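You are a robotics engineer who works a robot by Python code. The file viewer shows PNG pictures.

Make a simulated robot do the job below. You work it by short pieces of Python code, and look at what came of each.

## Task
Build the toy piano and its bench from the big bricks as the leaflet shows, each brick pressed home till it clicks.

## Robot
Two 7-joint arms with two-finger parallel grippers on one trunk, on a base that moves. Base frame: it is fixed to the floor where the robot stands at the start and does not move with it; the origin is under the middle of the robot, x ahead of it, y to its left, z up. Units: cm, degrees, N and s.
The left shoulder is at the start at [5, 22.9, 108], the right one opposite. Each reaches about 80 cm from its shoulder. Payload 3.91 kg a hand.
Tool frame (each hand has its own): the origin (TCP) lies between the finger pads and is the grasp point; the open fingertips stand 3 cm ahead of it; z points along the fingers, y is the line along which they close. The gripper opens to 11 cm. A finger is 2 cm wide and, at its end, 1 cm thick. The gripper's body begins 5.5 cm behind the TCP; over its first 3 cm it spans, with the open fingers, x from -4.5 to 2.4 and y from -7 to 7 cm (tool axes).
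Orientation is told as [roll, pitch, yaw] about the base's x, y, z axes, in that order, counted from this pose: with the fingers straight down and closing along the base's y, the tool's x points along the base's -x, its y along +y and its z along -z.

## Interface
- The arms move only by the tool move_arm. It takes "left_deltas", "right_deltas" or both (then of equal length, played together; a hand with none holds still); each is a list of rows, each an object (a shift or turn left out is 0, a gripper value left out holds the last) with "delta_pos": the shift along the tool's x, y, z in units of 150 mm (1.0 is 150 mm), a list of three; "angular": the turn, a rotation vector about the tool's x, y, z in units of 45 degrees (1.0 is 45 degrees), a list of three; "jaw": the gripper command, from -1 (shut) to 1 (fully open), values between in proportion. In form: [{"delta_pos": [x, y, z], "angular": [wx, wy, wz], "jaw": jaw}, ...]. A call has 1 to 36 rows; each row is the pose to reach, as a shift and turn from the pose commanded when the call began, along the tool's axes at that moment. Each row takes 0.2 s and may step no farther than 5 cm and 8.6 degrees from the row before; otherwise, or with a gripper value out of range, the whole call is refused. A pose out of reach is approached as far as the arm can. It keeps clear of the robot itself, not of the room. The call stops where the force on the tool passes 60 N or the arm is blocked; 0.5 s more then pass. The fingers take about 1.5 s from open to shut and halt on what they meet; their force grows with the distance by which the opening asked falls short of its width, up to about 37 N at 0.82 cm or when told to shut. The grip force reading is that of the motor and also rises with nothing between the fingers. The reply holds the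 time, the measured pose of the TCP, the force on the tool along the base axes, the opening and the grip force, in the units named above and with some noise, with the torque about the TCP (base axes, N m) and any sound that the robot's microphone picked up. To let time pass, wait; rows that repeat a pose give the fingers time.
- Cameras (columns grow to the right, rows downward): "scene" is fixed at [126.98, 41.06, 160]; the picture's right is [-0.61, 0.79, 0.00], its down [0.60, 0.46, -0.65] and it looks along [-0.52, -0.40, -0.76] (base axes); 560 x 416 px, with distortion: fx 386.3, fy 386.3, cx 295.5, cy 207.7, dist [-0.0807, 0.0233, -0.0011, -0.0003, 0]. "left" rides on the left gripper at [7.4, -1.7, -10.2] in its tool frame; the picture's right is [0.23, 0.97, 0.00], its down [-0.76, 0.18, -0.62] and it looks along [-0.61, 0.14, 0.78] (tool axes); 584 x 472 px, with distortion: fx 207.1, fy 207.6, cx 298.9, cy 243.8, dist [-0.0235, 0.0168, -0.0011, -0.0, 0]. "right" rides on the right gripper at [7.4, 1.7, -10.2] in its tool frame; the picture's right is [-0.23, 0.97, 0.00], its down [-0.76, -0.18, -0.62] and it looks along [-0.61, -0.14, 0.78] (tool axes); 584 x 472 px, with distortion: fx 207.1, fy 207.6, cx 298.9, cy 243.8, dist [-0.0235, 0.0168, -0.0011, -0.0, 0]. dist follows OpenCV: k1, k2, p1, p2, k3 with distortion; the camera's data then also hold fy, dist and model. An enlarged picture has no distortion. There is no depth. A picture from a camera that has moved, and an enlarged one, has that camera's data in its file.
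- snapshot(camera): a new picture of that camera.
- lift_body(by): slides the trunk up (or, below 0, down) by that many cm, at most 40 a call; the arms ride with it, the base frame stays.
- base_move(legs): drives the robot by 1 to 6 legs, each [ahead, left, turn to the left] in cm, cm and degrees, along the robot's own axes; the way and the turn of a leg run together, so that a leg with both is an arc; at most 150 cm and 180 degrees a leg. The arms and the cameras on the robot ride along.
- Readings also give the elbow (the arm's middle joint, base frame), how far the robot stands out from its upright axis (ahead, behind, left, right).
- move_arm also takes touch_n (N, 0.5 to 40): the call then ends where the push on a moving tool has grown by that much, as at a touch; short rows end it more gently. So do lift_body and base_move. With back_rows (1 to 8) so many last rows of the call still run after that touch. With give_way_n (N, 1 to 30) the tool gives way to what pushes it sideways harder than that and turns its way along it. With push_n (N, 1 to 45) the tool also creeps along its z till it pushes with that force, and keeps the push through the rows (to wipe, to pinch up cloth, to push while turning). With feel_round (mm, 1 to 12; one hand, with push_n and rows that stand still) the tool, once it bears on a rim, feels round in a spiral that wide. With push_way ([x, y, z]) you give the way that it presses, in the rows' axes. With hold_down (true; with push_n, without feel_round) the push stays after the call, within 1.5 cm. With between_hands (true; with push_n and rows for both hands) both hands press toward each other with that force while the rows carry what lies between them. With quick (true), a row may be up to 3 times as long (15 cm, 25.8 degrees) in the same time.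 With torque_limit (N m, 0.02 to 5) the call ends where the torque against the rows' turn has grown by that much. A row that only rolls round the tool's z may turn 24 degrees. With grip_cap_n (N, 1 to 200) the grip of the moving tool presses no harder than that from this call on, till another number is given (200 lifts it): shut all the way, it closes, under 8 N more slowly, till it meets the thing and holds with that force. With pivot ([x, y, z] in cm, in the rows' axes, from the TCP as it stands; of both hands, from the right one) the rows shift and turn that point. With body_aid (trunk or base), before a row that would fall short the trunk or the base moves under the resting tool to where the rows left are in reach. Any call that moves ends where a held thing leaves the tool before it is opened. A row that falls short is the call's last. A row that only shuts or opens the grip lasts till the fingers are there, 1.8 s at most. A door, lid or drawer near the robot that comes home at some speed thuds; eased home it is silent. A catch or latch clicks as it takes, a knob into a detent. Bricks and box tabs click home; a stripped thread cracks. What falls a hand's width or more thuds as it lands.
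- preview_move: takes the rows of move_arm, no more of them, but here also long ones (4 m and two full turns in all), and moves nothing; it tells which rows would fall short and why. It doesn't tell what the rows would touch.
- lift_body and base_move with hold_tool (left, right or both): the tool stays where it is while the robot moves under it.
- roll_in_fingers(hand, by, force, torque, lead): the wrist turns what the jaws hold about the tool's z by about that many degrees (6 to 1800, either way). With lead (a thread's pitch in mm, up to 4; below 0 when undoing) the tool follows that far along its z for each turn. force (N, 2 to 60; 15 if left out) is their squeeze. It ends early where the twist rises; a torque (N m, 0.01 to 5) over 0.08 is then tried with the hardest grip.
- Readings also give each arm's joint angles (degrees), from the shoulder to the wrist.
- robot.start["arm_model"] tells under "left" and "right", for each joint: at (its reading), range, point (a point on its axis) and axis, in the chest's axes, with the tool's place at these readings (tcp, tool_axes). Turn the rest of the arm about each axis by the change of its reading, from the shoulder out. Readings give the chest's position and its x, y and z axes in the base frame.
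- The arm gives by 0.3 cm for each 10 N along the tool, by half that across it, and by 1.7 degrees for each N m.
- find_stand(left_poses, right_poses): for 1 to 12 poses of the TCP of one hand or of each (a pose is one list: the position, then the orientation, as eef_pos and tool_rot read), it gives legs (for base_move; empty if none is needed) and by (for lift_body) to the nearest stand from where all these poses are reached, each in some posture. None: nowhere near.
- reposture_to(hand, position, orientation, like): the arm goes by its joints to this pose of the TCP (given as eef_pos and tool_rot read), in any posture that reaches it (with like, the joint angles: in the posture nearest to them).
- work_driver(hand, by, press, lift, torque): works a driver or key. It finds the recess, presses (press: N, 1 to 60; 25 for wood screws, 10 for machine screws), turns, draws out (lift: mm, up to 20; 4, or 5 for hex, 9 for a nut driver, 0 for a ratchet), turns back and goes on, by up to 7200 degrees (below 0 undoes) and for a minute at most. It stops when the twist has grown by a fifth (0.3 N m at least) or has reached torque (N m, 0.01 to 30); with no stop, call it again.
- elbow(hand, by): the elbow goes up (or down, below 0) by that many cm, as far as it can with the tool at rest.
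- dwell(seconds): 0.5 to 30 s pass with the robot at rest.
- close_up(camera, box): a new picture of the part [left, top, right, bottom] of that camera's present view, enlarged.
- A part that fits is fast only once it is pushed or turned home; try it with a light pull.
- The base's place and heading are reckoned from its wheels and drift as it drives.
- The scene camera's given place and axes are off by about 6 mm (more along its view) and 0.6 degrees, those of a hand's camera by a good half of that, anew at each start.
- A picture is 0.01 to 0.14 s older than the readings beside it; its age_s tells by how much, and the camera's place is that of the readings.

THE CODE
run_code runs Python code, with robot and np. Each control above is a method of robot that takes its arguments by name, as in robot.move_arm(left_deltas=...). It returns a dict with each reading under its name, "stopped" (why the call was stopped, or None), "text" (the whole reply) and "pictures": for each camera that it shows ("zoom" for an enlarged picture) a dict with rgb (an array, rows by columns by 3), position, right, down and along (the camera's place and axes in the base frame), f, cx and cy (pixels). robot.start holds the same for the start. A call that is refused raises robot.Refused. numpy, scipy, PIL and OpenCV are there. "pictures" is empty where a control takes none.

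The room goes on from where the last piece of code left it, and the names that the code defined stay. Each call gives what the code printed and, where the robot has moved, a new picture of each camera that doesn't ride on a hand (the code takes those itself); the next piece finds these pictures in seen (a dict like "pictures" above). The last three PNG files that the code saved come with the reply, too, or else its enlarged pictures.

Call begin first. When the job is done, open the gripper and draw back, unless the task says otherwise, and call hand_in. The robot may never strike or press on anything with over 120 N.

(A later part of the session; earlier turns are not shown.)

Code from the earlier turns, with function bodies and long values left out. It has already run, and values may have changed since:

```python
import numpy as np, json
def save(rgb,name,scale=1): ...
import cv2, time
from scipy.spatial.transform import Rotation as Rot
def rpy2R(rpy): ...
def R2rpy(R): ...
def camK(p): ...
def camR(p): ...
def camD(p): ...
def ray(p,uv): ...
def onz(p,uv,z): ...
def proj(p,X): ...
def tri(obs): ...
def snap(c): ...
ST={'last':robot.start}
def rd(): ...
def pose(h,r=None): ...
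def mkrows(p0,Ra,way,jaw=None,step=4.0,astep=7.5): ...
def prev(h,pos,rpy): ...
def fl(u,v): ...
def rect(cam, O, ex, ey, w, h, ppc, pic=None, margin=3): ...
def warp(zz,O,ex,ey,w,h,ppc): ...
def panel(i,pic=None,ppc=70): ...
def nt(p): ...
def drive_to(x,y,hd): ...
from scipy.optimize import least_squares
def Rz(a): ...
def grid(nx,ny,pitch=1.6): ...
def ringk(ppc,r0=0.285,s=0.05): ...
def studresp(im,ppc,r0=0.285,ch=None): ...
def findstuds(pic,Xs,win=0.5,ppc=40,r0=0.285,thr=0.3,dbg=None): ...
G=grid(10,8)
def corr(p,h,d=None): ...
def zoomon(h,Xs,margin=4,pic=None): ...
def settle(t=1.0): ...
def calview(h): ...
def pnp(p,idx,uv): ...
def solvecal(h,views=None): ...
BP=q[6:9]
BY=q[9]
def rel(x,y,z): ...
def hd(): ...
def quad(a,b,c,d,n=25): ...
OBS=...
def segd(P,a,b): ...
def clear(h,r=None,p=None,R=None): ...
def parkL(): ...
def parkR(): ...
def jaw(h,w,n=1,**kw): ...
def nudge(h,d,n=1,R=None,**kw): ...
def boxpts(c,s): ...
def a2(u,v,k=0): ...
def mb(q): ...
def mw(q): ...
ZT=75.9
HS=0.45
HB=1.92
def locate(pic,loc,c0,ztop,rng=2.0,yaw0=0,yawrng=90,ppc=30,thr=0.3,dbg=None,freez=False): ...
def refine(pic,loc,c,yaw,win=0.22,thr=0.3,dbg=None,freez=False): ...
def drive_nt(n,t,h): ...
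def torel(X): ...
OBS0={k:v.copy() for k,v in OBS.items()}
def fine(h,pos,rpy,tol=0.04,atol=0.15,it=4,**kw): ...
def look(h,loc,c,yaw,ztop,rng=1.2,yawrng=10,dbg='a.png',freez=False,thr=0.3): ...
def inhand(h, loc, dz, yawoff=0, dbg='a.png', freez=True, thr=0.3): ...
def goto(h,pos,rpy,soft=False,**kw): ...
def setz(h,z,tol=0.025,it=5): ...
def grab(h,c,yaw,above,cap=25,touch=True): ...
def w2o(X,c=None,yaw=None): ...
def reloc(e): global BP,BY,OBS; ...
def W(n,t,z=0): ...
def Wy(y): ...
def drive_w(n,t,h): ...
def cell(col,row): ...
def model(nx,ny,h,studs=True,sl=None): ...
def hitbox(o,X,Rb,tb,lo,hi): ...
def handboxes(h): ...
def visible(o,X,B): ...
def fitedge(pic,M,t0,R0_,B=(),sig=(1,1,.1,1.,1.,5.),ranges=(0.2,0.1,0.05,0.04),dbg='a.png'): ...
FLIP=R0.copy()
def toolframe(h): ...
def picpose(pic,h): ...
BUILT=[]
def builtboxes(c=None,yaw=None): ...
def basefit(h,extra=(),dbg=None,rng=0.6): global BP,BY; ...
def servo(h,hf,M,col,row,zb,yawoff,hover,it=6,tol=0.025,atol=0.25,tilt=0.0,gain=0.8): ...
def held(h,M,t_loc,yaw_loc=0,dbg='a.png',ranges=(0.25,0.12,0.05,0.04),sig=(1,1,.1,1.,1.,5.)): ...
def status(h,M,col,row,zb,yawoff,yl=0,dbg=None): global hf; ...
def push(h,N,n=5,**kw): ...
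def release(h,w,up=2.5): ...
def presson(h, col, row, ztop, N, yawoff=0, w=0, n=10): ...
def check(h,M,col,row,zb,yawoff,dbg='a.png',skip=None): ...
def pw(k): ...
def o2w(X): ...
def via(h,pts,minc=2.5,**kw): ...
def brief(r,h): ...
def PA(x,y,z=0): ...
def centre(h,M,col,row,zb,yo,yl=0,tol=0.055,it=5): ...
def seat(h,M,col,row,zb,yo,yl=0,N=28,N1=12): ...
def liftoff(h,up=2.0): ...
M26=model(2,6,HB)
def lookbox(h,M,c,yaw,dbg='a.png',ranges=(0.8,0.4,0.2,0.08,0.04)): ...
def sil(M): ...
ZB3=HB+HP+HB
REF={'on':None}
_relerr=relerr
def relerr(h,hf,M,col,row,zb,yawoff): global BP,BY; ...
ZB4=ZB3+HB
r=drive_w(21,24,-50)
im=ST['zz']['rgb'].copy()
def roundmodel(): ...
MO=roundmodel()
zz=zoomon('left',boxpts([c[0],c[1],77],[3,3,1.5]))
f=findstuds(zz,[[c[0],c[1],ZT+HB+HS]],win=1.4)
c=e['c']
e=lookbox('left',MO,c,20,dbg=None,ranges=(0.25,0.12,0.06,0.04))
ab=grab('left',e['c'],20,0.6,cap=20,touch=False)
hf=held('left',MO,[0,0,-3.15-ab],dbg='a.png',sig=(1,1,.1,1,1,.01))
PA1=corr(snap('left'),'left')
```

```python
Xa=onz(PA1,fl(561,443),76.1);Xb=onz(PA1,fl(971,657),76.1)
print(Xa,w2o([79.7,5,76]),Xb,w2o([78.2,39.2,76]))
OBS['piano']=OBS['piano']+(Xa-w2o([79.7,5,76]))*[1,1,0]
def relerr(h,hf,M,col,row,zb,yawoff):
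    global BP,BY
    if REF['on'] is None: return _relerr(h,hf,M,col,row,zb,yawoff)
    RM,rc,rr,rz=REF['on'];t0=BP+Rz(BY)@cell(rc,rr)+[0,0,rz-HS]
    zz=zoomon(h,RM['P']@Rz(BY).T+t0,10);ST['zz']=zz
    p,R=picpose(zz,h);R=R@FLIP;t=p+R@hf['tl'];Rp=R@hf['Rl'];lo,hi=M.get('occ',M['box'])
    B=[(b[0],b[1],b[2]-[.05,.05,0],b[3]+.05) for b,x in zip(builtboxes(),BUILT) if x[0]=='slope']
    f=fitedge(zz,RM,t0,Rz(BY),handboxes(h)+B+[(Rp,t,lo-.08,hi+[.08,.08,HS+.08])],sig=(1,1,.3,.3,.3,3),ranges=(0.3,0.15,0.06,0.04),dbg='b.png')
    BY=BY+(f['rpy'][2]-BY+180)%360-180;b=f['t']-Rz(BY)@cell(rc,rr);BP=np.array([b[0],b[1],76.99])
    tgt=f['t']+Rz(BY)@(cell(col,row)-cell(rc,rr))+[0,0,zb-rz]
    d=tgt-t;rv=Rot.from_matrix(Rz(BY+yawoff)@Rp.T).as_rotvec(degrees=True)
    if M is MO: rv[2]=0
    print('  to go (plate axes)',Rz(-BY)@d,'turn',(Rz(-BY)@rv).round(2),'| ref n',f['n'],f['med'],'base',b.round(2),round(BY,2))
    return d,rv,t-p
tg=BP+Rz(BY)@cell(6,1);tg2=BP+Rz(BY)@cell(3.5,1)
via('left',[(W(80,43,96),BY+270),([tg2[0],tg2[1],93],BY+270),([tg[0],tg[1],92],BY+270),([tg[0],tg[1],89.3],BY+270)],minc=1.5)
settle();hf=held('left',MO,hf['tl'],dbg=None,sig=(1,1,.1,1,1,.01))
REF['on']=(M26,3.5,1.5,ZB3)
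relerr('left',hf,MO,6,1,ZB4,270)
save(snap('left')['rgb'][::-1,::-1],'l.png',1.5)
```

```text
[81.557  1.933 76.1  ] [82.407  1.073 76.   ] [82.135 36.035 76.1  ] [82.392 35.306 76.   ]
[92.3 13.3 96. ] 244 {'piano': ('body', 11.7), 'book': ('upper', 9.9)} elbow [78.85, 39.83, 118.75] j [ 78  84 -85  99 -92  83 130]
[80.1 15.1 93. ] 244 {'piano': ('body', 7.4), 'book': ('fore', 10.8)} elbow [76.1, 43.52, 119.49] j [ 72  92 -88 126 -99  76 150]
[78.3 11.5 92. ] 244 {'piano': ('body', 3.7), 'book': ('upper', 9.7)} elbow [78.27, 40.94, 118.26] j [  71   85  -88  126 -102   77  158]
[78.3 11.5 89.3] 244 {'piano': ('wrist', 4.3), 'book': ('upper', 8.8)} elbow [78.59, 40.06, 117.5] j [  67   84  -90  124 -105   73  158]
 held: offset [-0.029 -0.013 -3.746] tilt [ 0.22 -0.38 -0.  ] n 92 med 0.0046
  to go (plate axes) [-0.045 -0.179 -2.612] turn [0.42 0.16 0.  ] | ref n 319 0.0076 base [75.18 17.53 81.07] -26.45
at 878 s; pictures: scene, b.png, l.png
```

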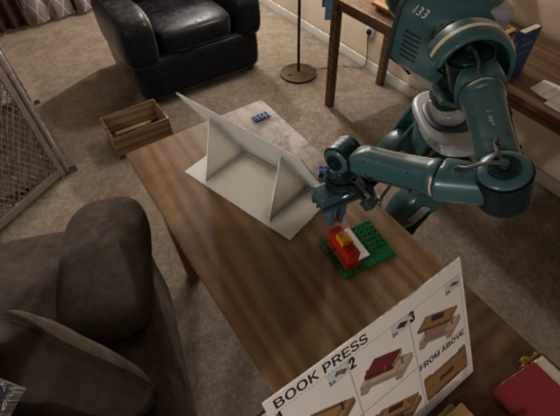

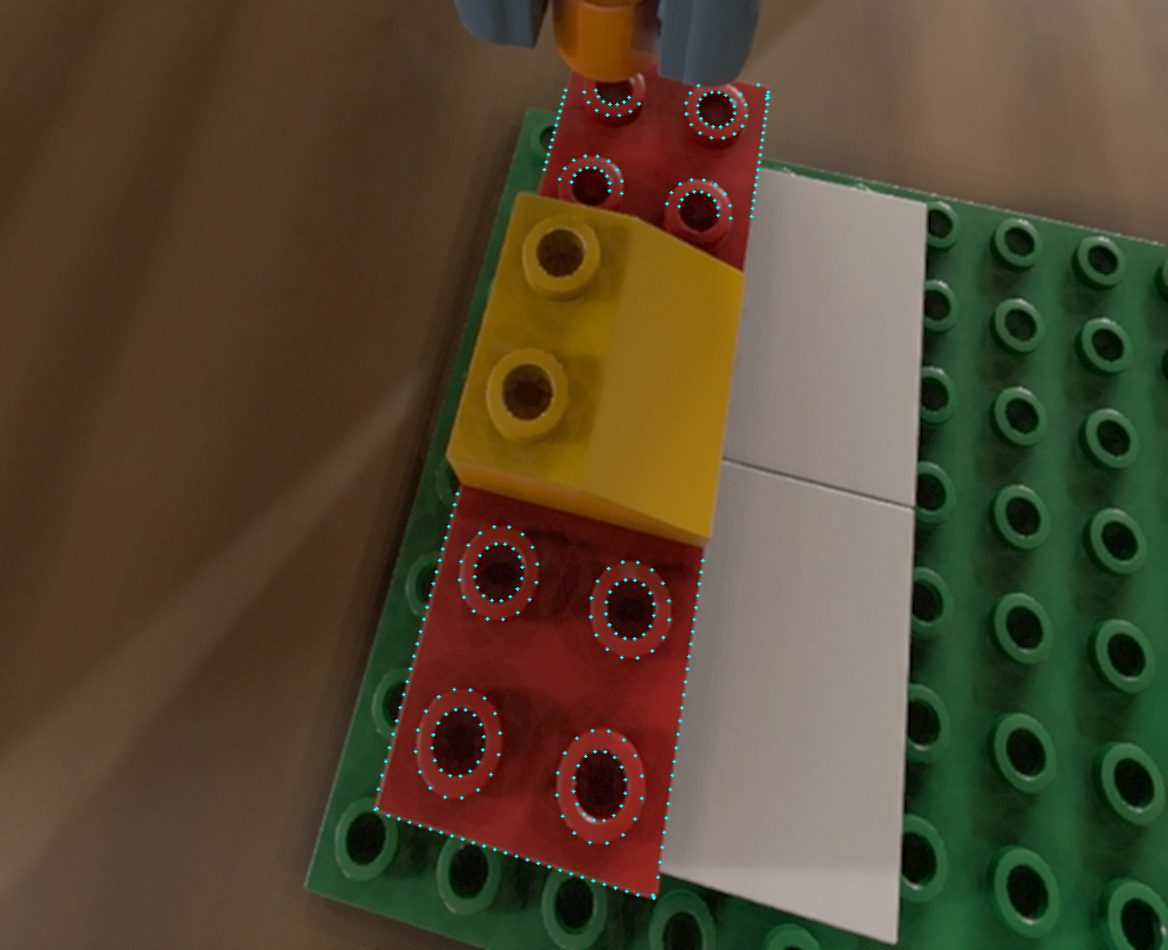

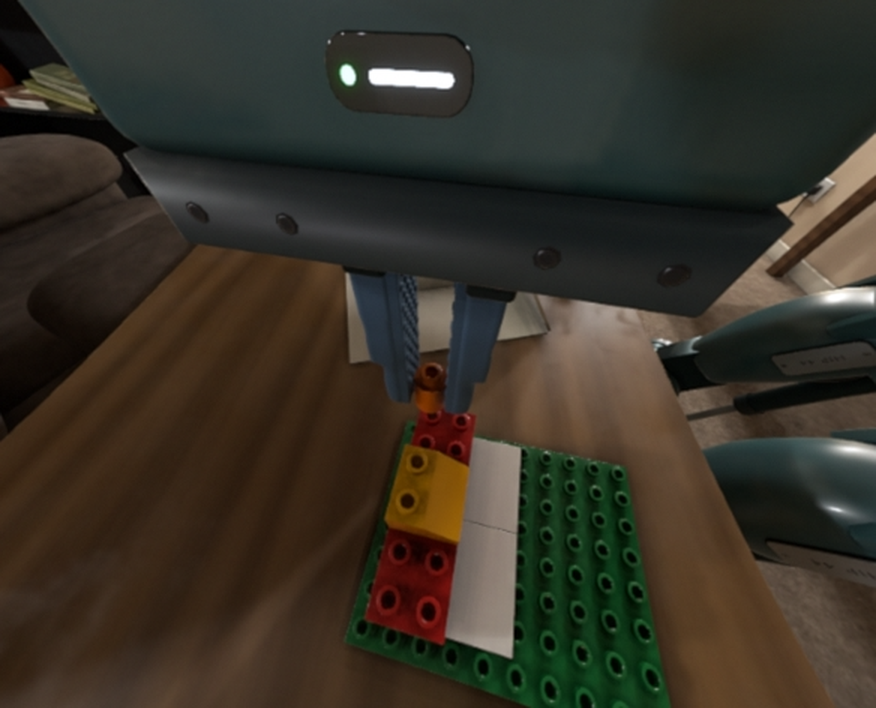

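```python
def status(h,M,col,row,zb,yawoff,yl=0,dbg=None):
    global hf
    settle(.5);hf=held(h,M,hf['tl'],yl,dbg=dbg,ranges=(0.15,0.07,0.04),**({'sig':(1,1,.1,1,1,.01)} if M is MO else {}));return relerr(h,hf,M,col,row,zb,yawoff)
print(servo('left',hf,MO,6,1,ZB4,270,hover=HS+0.2,tol=0.08,atol=0.6,gain=0.6));print(clear('left'))
r=nudge('left',[0,0,-0.7],n=10,touch_n=2.5);brief(r,'left')
d,_,_=status('left',MO,6,1,ZB4,270,dbg='a.png')
if d[2]>-0.56: seat('left',MO,6,1,ZB4,270,N=14,N1=5)
```

```text
to go (plate axes) [-0.043 -0.179 -2.61 ] turn [0.42 0.15 0.  ] | ref n 321 0.0075 base [75.17 17.53 81.07] -26.44
  to go (plate axes) [ 0.042 -0.038 -0.605] turn [0.46 0.18 0.  ] | ref n 266 0.0071 base [75.17 17.48 81.13] -26.39
True
{'piano': ('wrist', 4.4), 'book': ('upper', 8.0)}
left t 881.7 pos [78.23, 11.58, 87.09] rot [-0.1, -0.1, -116.6] F [-0.1, 1.5, 0.8] T [0.0, -0.01, 0.01] w 1.48 gf 16.8 stop stopped in row 4 (left hand): the force on the tool changed by as much
 held: offset [-0.029 -0.013 -3.747] tilt [ 0.25 -0.32 -0.  ] n 88 med 0.0041
  to go (plate axes) [ 0.037 -0.042 -0.383] turn [0.35 0.16 0.  ] | ref n 254 0.0073 base [75.04 17.51 81.05] -26.31
 held: offset [-0.029 -0.012 -3.746] tilt [ 0.31 -0.31 -0.  ] n 89 med 0.0046
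  to go (plate axes) [ 0.035 -0.039 -0.38 ] turn [0.34 0.22 0.  ] | ref n 253 0.0074 base [75.04 17.52 81.05] -26.29
left t 884.1 pos [78.21, 11.61, 87.09] rot [0.0, -0.1, -116.6] F [-0.6, 0.1, 4.5] T [-0.03, -0.01, 0.0] w 1.48 gf 17.4 stop 
 held: offset [-0.029 -0.013 -3.746] tilt [ 0.28 -0.33 -0.  ] n 89 med 0.0044
  to go (plate axes) [ 0.066 -0.058 -0.377] turn [0.37 0.28 0.  ] | ref n 253 0.0074 base [75.04 17.51 81.05] -26.31
NOT ENTERED
at 885 s; pictures: scene, a.png, b.png
```

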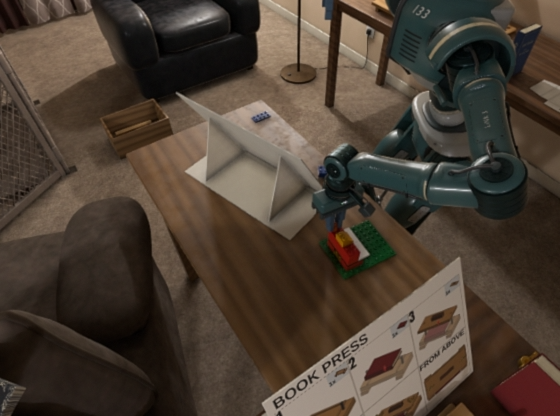

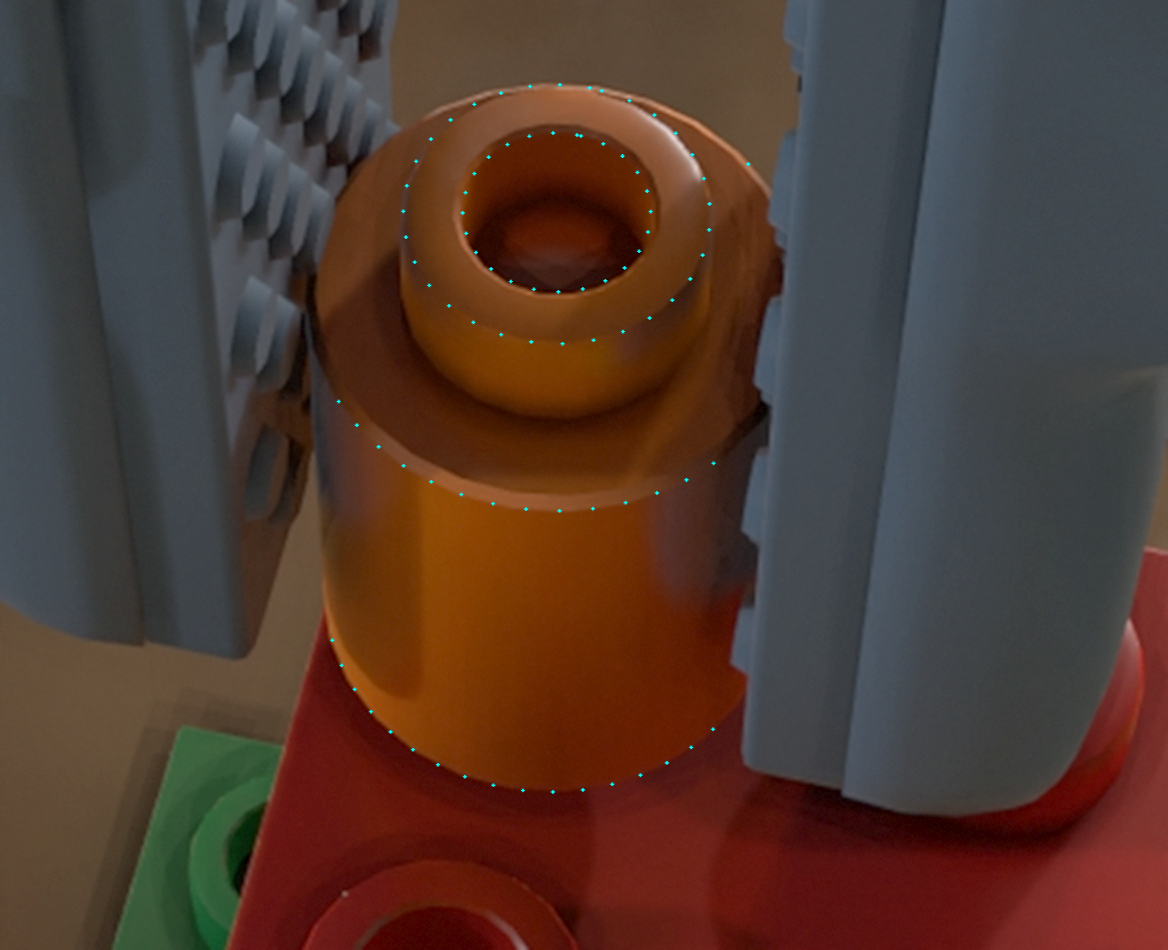

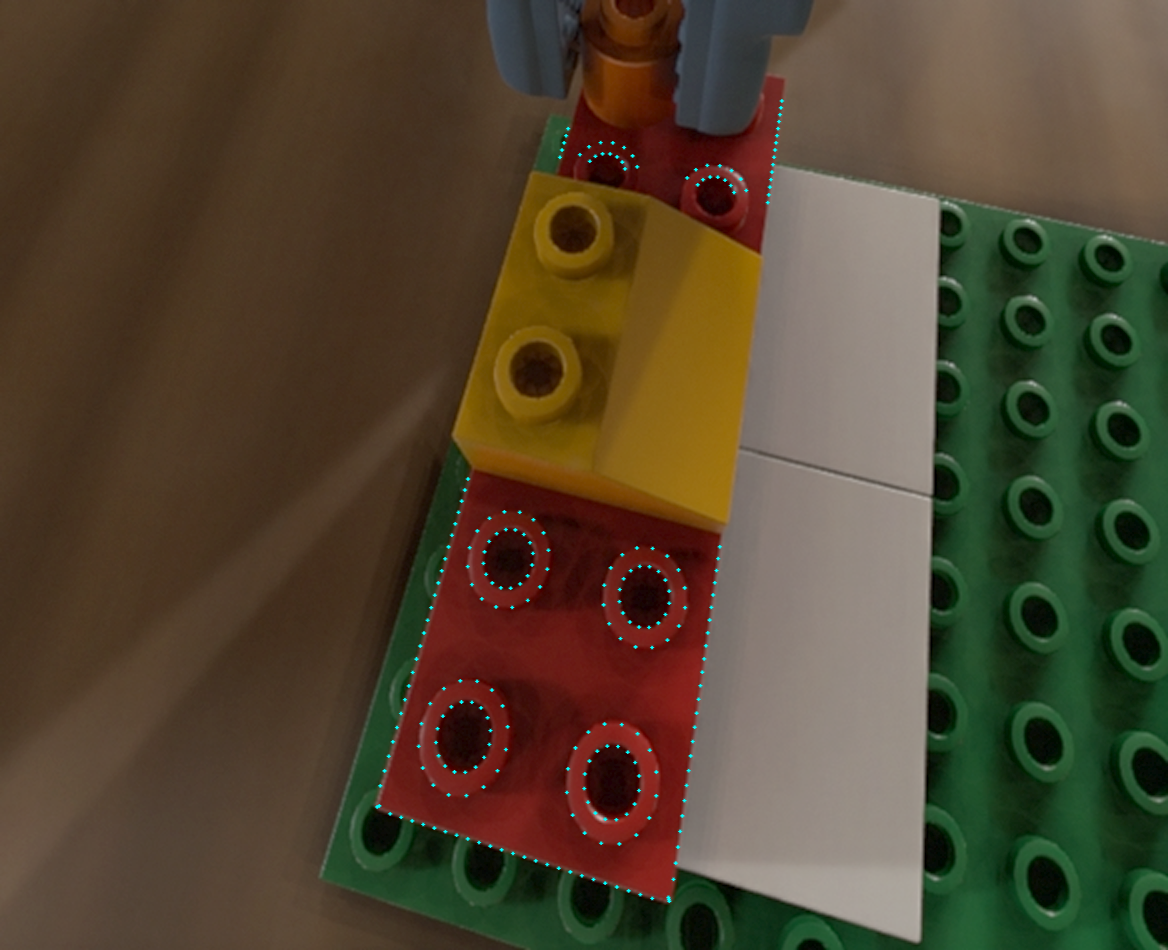

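```python
nudge('left',[0,0,0.1]);d=centre('left',MO,6,1,ZB4,270,tol=0.04,it=6)
r=push('left',6,n=6);d,rv,_=status('left',MO,6,1,ZB4,270,dbg='a.png')
if d[2]>-0.345 and 'click' not in r['text']:
    r=push('left',14,n=8);d,rv,_=status('left',MO,6,1,ZB4,270,dbg='a.png')
```

```text
held: offset [-0.026 -0.012 -3.756] tilt [ 0.26 -0.4  -0.  ] n 89 med 0.0041
  to go (plate axes) [ 0.066 -0.056 -0.367] turn [0.43 0.27 0.  ] | ref n 253 0.0078 base [75.04 17.51 81.05] -26.3
 held: offset [-0.025 -0.011 -3.753] tilt [ 0.3  -0.32 -0.  ] n 89 med 0.0045
  to go (plate axes) [ 0.066 -0.055 -0.372] turn [0.36 0.27 0.  ] | ref n 251 0.0075 base [75.03 17.51 81.04] -26.3
 held: offset [-0.024 -0.013 -3.761] tilt [ 0.24 -0.38 -0.  ] n 88 med 0.0047
  to go (plate axes) [ 0.043 -0.035 -0.364] turn [0.35 0.1  0.  ] | ref n 254 0.0074 base [75.04 17.51 81.04] -26.31
 held: offset [-0.024 -0.012 -3.757] tilt [ 0.28 -0.31 -0.  ] n 89 med 0.0041
  to go (plate axes) [ 0.038 -0.028 -0.371] turn [0.28 0.13 0.  ] | ref n 254 0.0073 base [75.04 17.51 81.04] -26.31
 held: offset [-0.024 -0.011 -3.757] tilt [ 0.26 -0.31 -0.  ] n 88 med 0.0037
  to go (plate axes) [ 0.036 -0.027 -0.373] turn [0.29 0.12 0.  ] | ref n 254 0.0073 base [75.04 17.51 81.04] -26.3
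 held: offset [-0.03  -0.012 -3.747] tilt [ 0.25 -0.32 -0.  ] n 91 med 0.0043
  to go (plate axes) [-0.002  0.057 -0.297] turn [0.35 0.15 0.  ] | ref n 265 0.0076 base [75.08 17.41 81.05] -26.54
 held: offset [-0.026 -0.015 -3.756] tilt [ 0.16 -0.33 -0.  ] n 90 med 0.0038
  to go (plate axes) [ 0.004 -0.143 -0.299] turn [0.43 0.12 0.  ] | ref n 213 0.0121 base [75.14 17.39 81.14] -26.19
left t 892.4 pos [78.29, 11.38, 86.66] rot [0.1, 0.0, -116.6] F [-0.4, 0.3, 4.0] T [-0.01, 0.0, -0.02] w 1.48 gf 17.4 stop 
   >> ['heard: click']
 held: offset [-0.025 -0.015 -3.76 ] tilt [ 0.2  -0.35 -0.  ] n 89 med 0.0039
  to go (plate axes) [0.002 0.059 0.045] turn [0.42 0.27 0.  ] | ref n 245 0.0073 base [75.18 17.51 81.15] -26.16
at 893 s; pictures: scene, a.png, b.png
```

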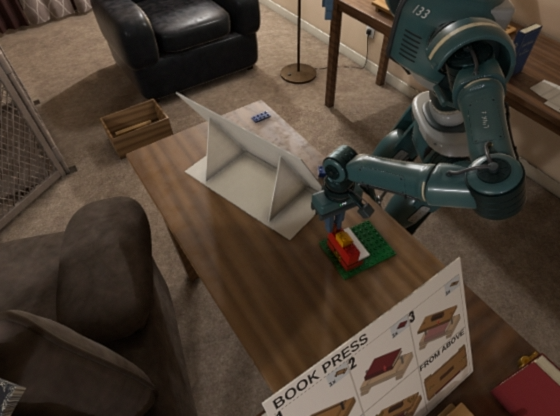

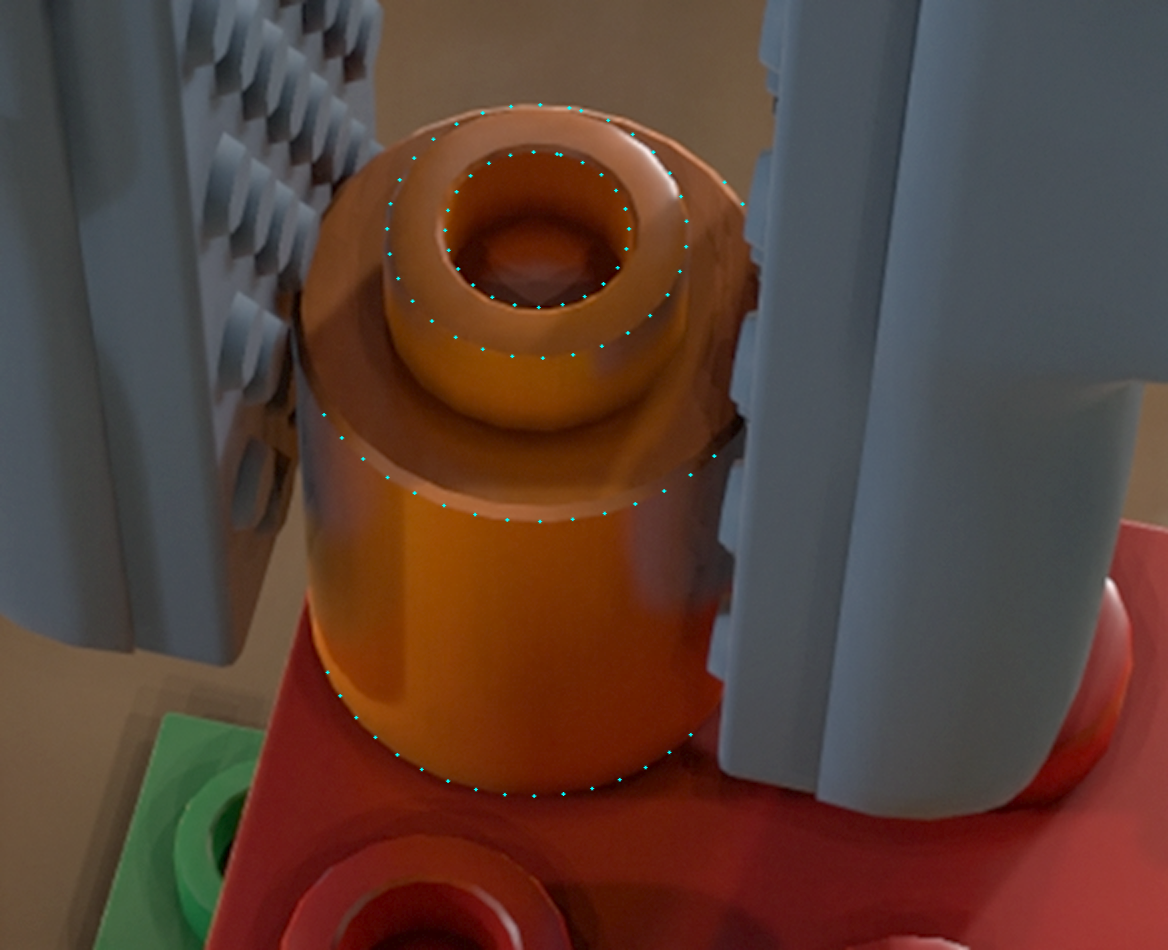

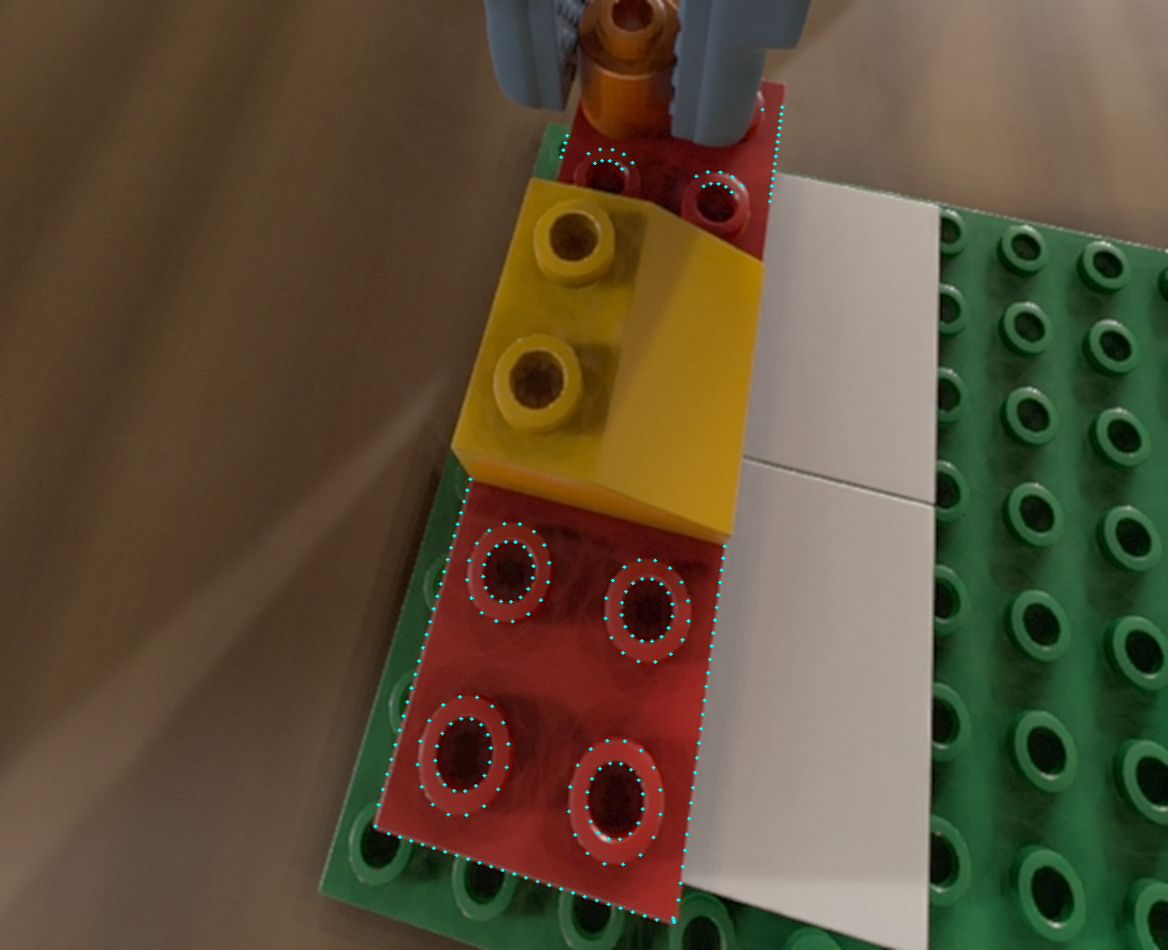

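```python
r=push('left',10,n=5)
release('left',3.2,up=4)
BUILT.append(('orange',6,6,1,1,ZB4,HB,True));REF['on']=None
tg2=BP+Rz(BY)@cell(3,1)
via('left',[([tg2[0],tg2[1],95],BY+270)])
settle();zz=zoomon('left',boxpts(BP+Rz(BY)@cell(3.5,2)+[0,0,5],[4,5.5,3]));save(zz['rgb'][::-1,::-1],'a.png',1.8)
via('left',[(W(68,44,105),BY+270),(W(68,44,113),BY+270),(W(66,44,114),100),(W(64,44,114),-25)])
jaw('left',11,grip_cap_n=200)
r=drive_w(21,24,-17)
parkL();print(ST['last']['left_joint angles'],ST['last']['right_joint angles'],clear('left'),clear('right'))
via('right',[(W(54,25,113),-20),(W(58,38,102),-25)])
settle();e=basefit('right',rng=0.78);print({k:v for k,v in e.items() if k!='pic'})
im=ST['zz']['rgb'].copy()
for u in proj(ST['zz'],G@Rz(BY).T+BP): cv2.circle(im,(int(u[0]),int(u[1])),2,(255,255,0),-1)
save(im[::-1,::-1],'b.png',1.5)
PR=corr(snap('right'),'right');save(PR['rgb'][::-1,::-1],'r.png',2)
```

```text
left t 894.0 pos [78.29, 11.37, 86.65] rot [0.0, 0.0, -116.6] F [-0.3, 0.7, 10.7] T [0.04, 0.01, 0.01] w 1.48 gf 17.2 stop 
left t 895.4 pos [78.29, 11.39, 86.67] rot [-0.1, -0.1, -116.6] F [0.8, -0.6, 0.4] T [-0.01, -0.03, 0.01] w 3.18 gf 0.0 stop 
left t 896.6 pos [78.16, 11.29, 90.59] rot [0.0, -0.1, -116.6] F [0.2, 0.0, 0.4] T [-0.01, 0.01, -0.01] w 3.18 gf 0.0 stop 
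[80.6 15.8 95. ] 244 {'piano': ('body', 8.4), 'book': ('cam', 11.4)} elbow [75.44, 44.92, 119.83] j [ 70  95 -83 127 -96  78 148]
[ 81.5  18.3 105. ] 244 {'piano': ('body', 14.2), 'book': ('cam', 14.9)} elbow [73.35, 47.07, 121.05] j [ 78 101 -69 126 -83  95 142]
[ 81.5  18.3 113. ] 244 {'piano': ('f1', 17.0), 'book': ('upper', 14.2)} elbow [74.93, 45.28, 120.76] j [ 83  96 -57 122 -76 111 144]
[ 79.6  18.9 114. ] 100 {'piano': ('f1', 17.6), 'book': ('upper', 14.2)} elbow [74.63, 45.83, 120.38] j [ 83  97 -54 125 -71 113   3]
[ 77.7  19.6 114. ] -25 {'piano': ('f2', 14.2), 'book': ('upper', 14.7)} elbow [73.97, 46.51, 120.39] j [  87   99  -56  128  -69  114 -119]
base [30.32, 14.9, -19.2] None t 912.4 out [34.2, 29.5, 60.2, 56.9]
[85.7, 75.4, -55.1, 131.0, -69.6, 113.7, -120.7] [125.6, 67.7, -96.2, 132.1, -62.2, 100.8, -113.7] {'piano': ('f2', 27.9), 'book': ('f1', 14.2)} {'piano': ('f1', 25.2), 'book': ('f1', 59.6)}
[ 62.    4.9 113. ] -20 {'piano': ('f1', 17.2), 'book': ('f1', 33.7)} elbow [50.53, -22.46, 134.23] j [120  14 -95 108 -61  84 -89]
[ 70.1  15.9 102. ] -25 {'piano': ('f2', 9.6), 'book': ('body', 18.6)} elbow [57.42, -10.62, 127.13] j [ 108  -11 -104   81  -70   76  -87]
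{'c': array([74.974, 17.632, 76.997]), 'yaw': np.float64(-25.927876928938577), 'n': 43, 'rms': 0.004, 'score': 0.72, 'nv': 43}
at 919 s; pictures: scene, a.png, b.png, r.png
```

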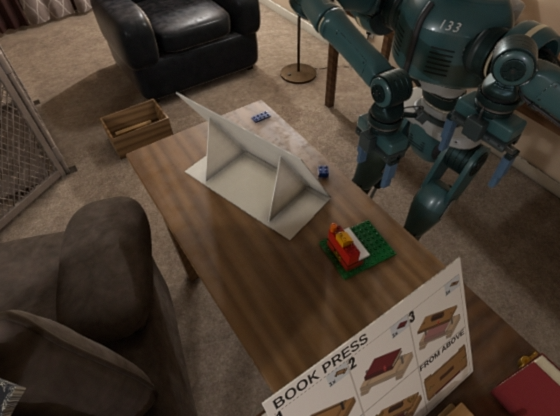

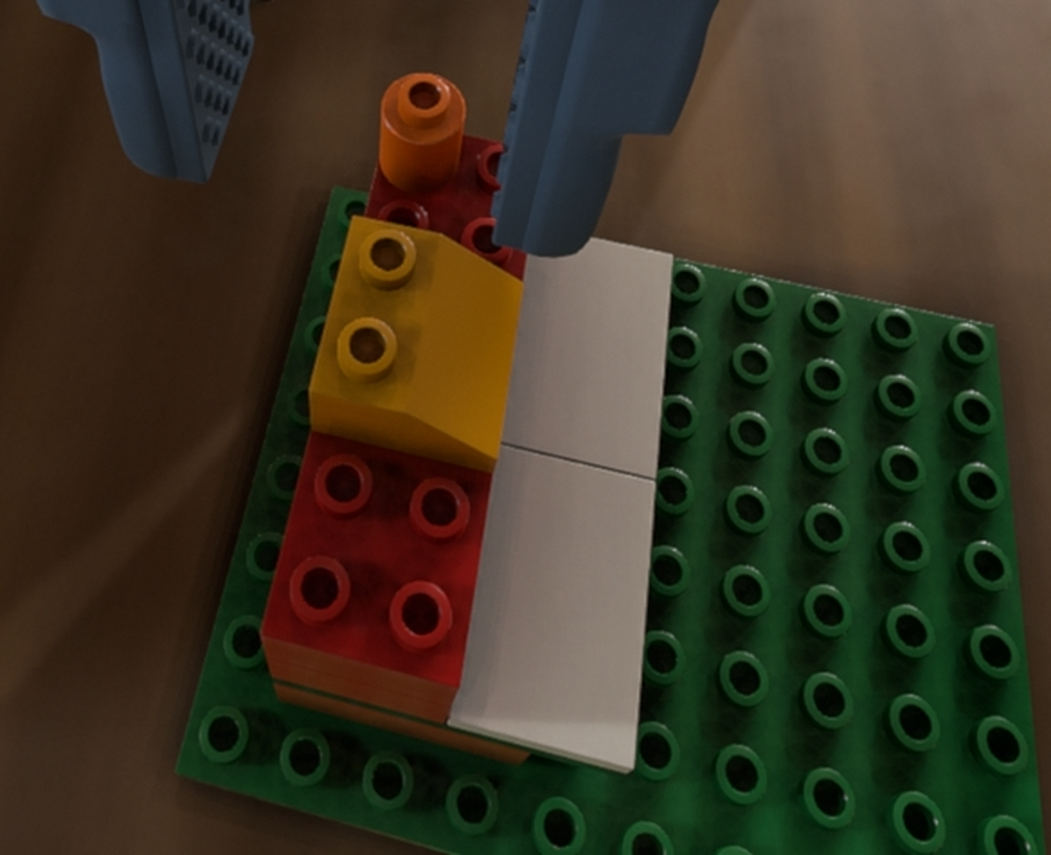

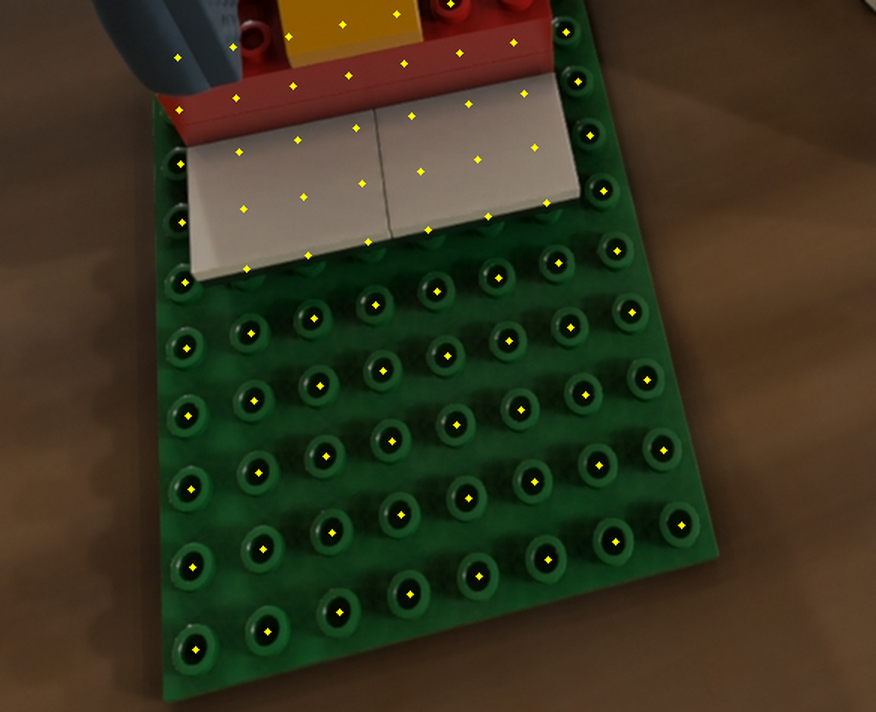

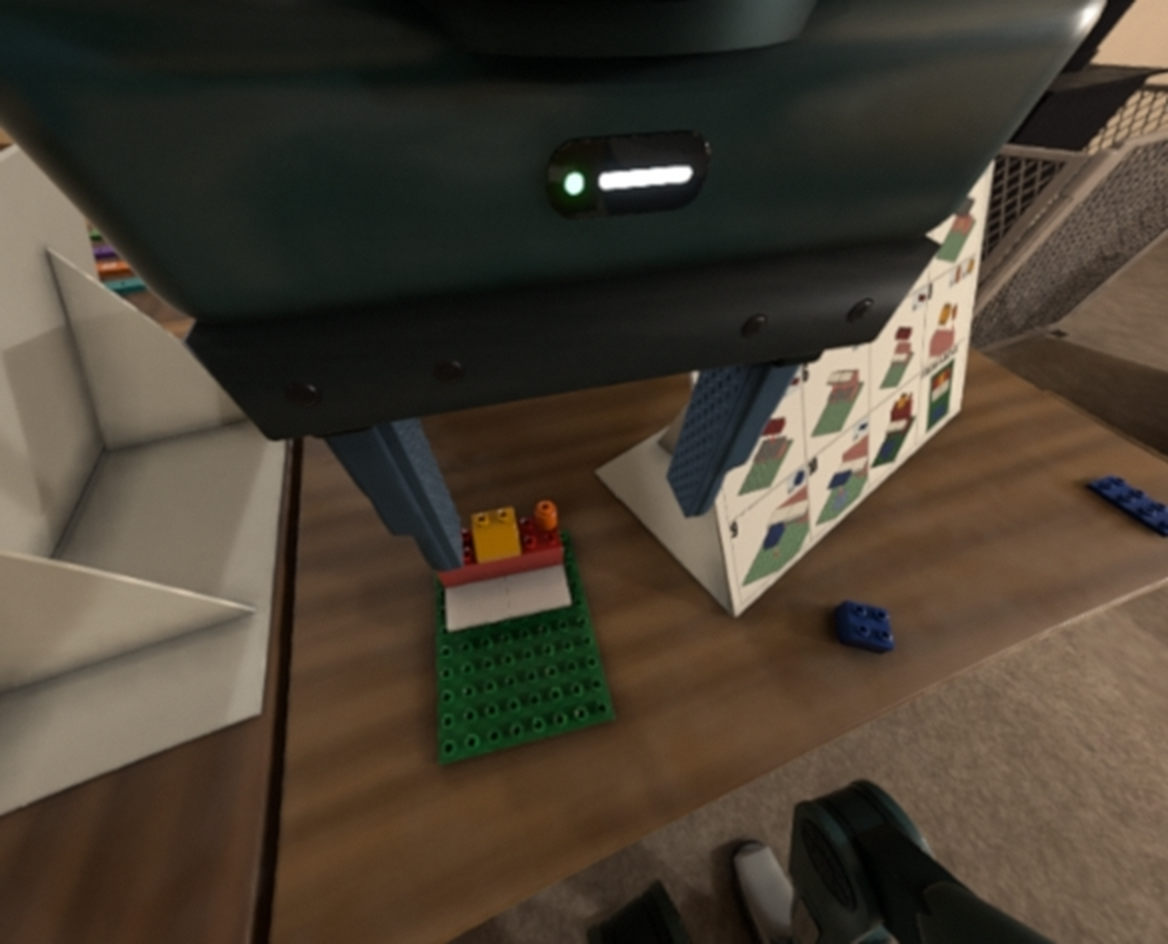

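```python
reloc(e)
A=np.array([onz(PR,fl(*uv),76.1) for uv in[(736,617),(960,411),(596,471)]]);Bm=np.array([w2o(p) for p in([61,5,76],[61,-37.4,76],[79.7,5,76])]);print(A,Bm)
def fitobs(A,B0):
    s=least_squares(lambda q:((B0@Rz(q[2]).T+[q[0],q[1],0])-A)[:,:2].ravel(),[0,0,0]);q=s.x
    for k in OBS0: OBS[k]=OBS0[k]@Rz(q[2]).T+[q[0],q[1],0]
    print('obs',q,s.fun.std())
fitobs(A,np.array([[61,5,76],[61,-37.4,76],[79.7,5,76.]]))
cb=onz(PR,fl(868,624),78.1);cp=onz(PR,fl(1135,503),76.7);print(cb,cp)
via('right',[(W(54,30,110),-25)])
r=drive_w(21,31,-17)
jaw('right',5.5,grip_cap_n=200)
via('right',[([cb[0]-1,cb[1],100],-50),([cb[0],cb[1],88],-53)])
settle();e=look('right',grid(2,2),cb,-53,ZT+HB+HS,rng=1.5,yawrng=15,freez=True);print(e)
```

```text
[[ 63.946   2.168  76.1  ]
 [ 62.232 -40.11   76.1  ]
 [ 83.162   1.516  76.1  ]] [[ 63.797   1.859  76.   ]
 [ 62.371 -40.517  76.   ]
 [ 82.487   1.23   76.   ]]
obs [ 3.025  0.004 -2.577] 0.16571005868756505
[56.977 -4.759 78.1  ] [ 46.474 -38.237  76.7  ]
[ 63.5   9.7 110. ] -25 {'piano': ('f2', 17.9), 'book': ('f1', 29.6)} elbow [53.21, -18.64, 133.03] j [118   6 -97 103 -64  80 -81]
base [32.77, 21.21, -19.4] None t 921.5 out [39.2, 29.5, 59.2, 29.5]
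[ 56.   -4.8 100. ] -50 {'piano': ('f1', 12.6), 'book': ('body', 43.8)} elbow [41.5, -29.84, 127.66] j [ 115   49 -117  137  -84   73  -67]
[57.  -4.8 88. ] -53 {'piano': ('f1', 5.5), 'book': ('f1', 42.3)} elbow [45.57, -28.66, 121.28] j [  98   43 -127  129 -106   62  -58]
{'c': array([56.859, -4.936, 78.381]), 'yaw': np.float64(-53.59831006078223), 'n': 4, 'rms': 0.001, 'score': 0.72}
at 927 s; pictures: scene, a.png
```

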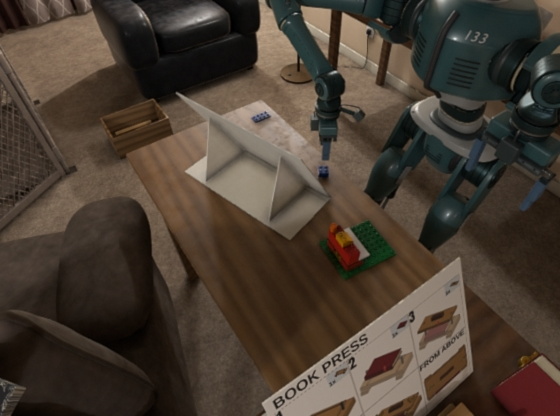

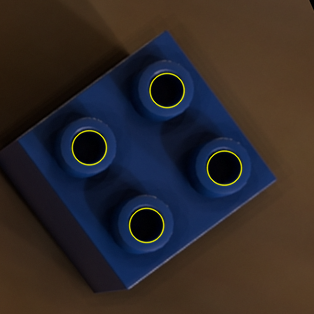

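```python
M22=model(2,2,HB)
c=e['c'];y=e['yaw'];jaw('right',5.0)
via('right',[([c[0],c[1],83.5],y)],step=2,minc=1);settle()
e=look('right',grid(2,2),c,y,ZT+HB+HS,freez=True,dbg=None,rng=0.6);print(e)
ab=grab('right',e['c'],e['yaw'],0.65,cap=200,touch=False);print(ab,clear('right'))
nudge('right',[-1,0,6],n=5);settle()
hf=held('right',M22,[0,0,-3.05-ab],dbg='b.png')
tg=BP+Rz(BY)@cell(3.5,7.5)
via('right',[(W(50,25,89),-35),(W(53,38,89),BY),([tg[0],tg[1],87],BY)],minc=2)
settle();e=basefit('right',rng=0.78,extra=[(toolframe('right')[1],pose('right')[0]+[0,0,hf['tl'][2]],np.array([-1.7,-1.7,0]),np.array([1.7,1.7,2.4]))]);print({k:v for k,v in e.items() if k!='pic'})
im=ST['zz']['rgb'].copy()
for u in proj(ST['zz'],G@Rz(BY).T+BP): cv2.circle(im,(int(u[0]),int(u[1])),2,(255,255,0),-1)
save(im[::-1,::-1],'a.png',1.5)
```

```text
[56.9 -4.9 83.5] -54 {'piano': ('f1', 3.4), 'book': ('f1', 41.7)} elbow [45.95, -28.73, 117.57] j [  88   43 -125  125 -114   62  -57]
{'c': array([56.75 , -4.9  , 78.296]), 'yaw': np.float64(-53.38845278367088), 'n': 4, 'rms': 0.0, 'score': 0.7}
right t 937.4 pos [56.57, -4.96, 79.7] rot [-0.2, 0.0, -53.7] F [-0.7, 0.7, 0.4] T [0.0, 0.0, -0.01] w 5.04 gf 0.2 stop 
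right t 938.8 pos [56.57, -4.95, 79.69] rot [-0.2, 0.0, -53.7] F [0.6, 0.0, 0.5] T [0.01, -0.03, 0.0] w 3.05 gf 37.1 stop 
0.6599999999999966 {'piano': ('f1', 1.8), 'book': ('f1', 41.6)}
 held: offset [ 0.176 -0.034 -3.842] tilt [ 0.08 -0.49  0.31] n 215 med 0.0056
[58.1  6.3 89. ] -35 {'piano': ('f1', 10.7), 'book': ('f1', 32.9)} elbow [54.28, -21.41, 119.56] j [  92   23 -116  126 -104   68  -59]
[65.1 17.6 89. ] -26 {'piano': ('f2', 11.0), 'book': ('body', 20.0)} elbow [59.77, -10.06, 117.73] j [  88    0 -109  100  -95   72  -71]
[70.7 19.7 87. ] -26 {'piano': ('body', 9.9), 'book': ('f1', 15.6)} elbow [60.34, -6.63, 115.64] j [  84   -7 -109   84  -94   71  -81]
{'c': array([75.022, 17.7  , 77.009]), 'yaw': np.float64(-25.912360767285733), 'n': 25, 'rms': 0.005, 'score': 0.71, 'nv': 25}
at 946 s; pictures: scene, b.png, a.png
```

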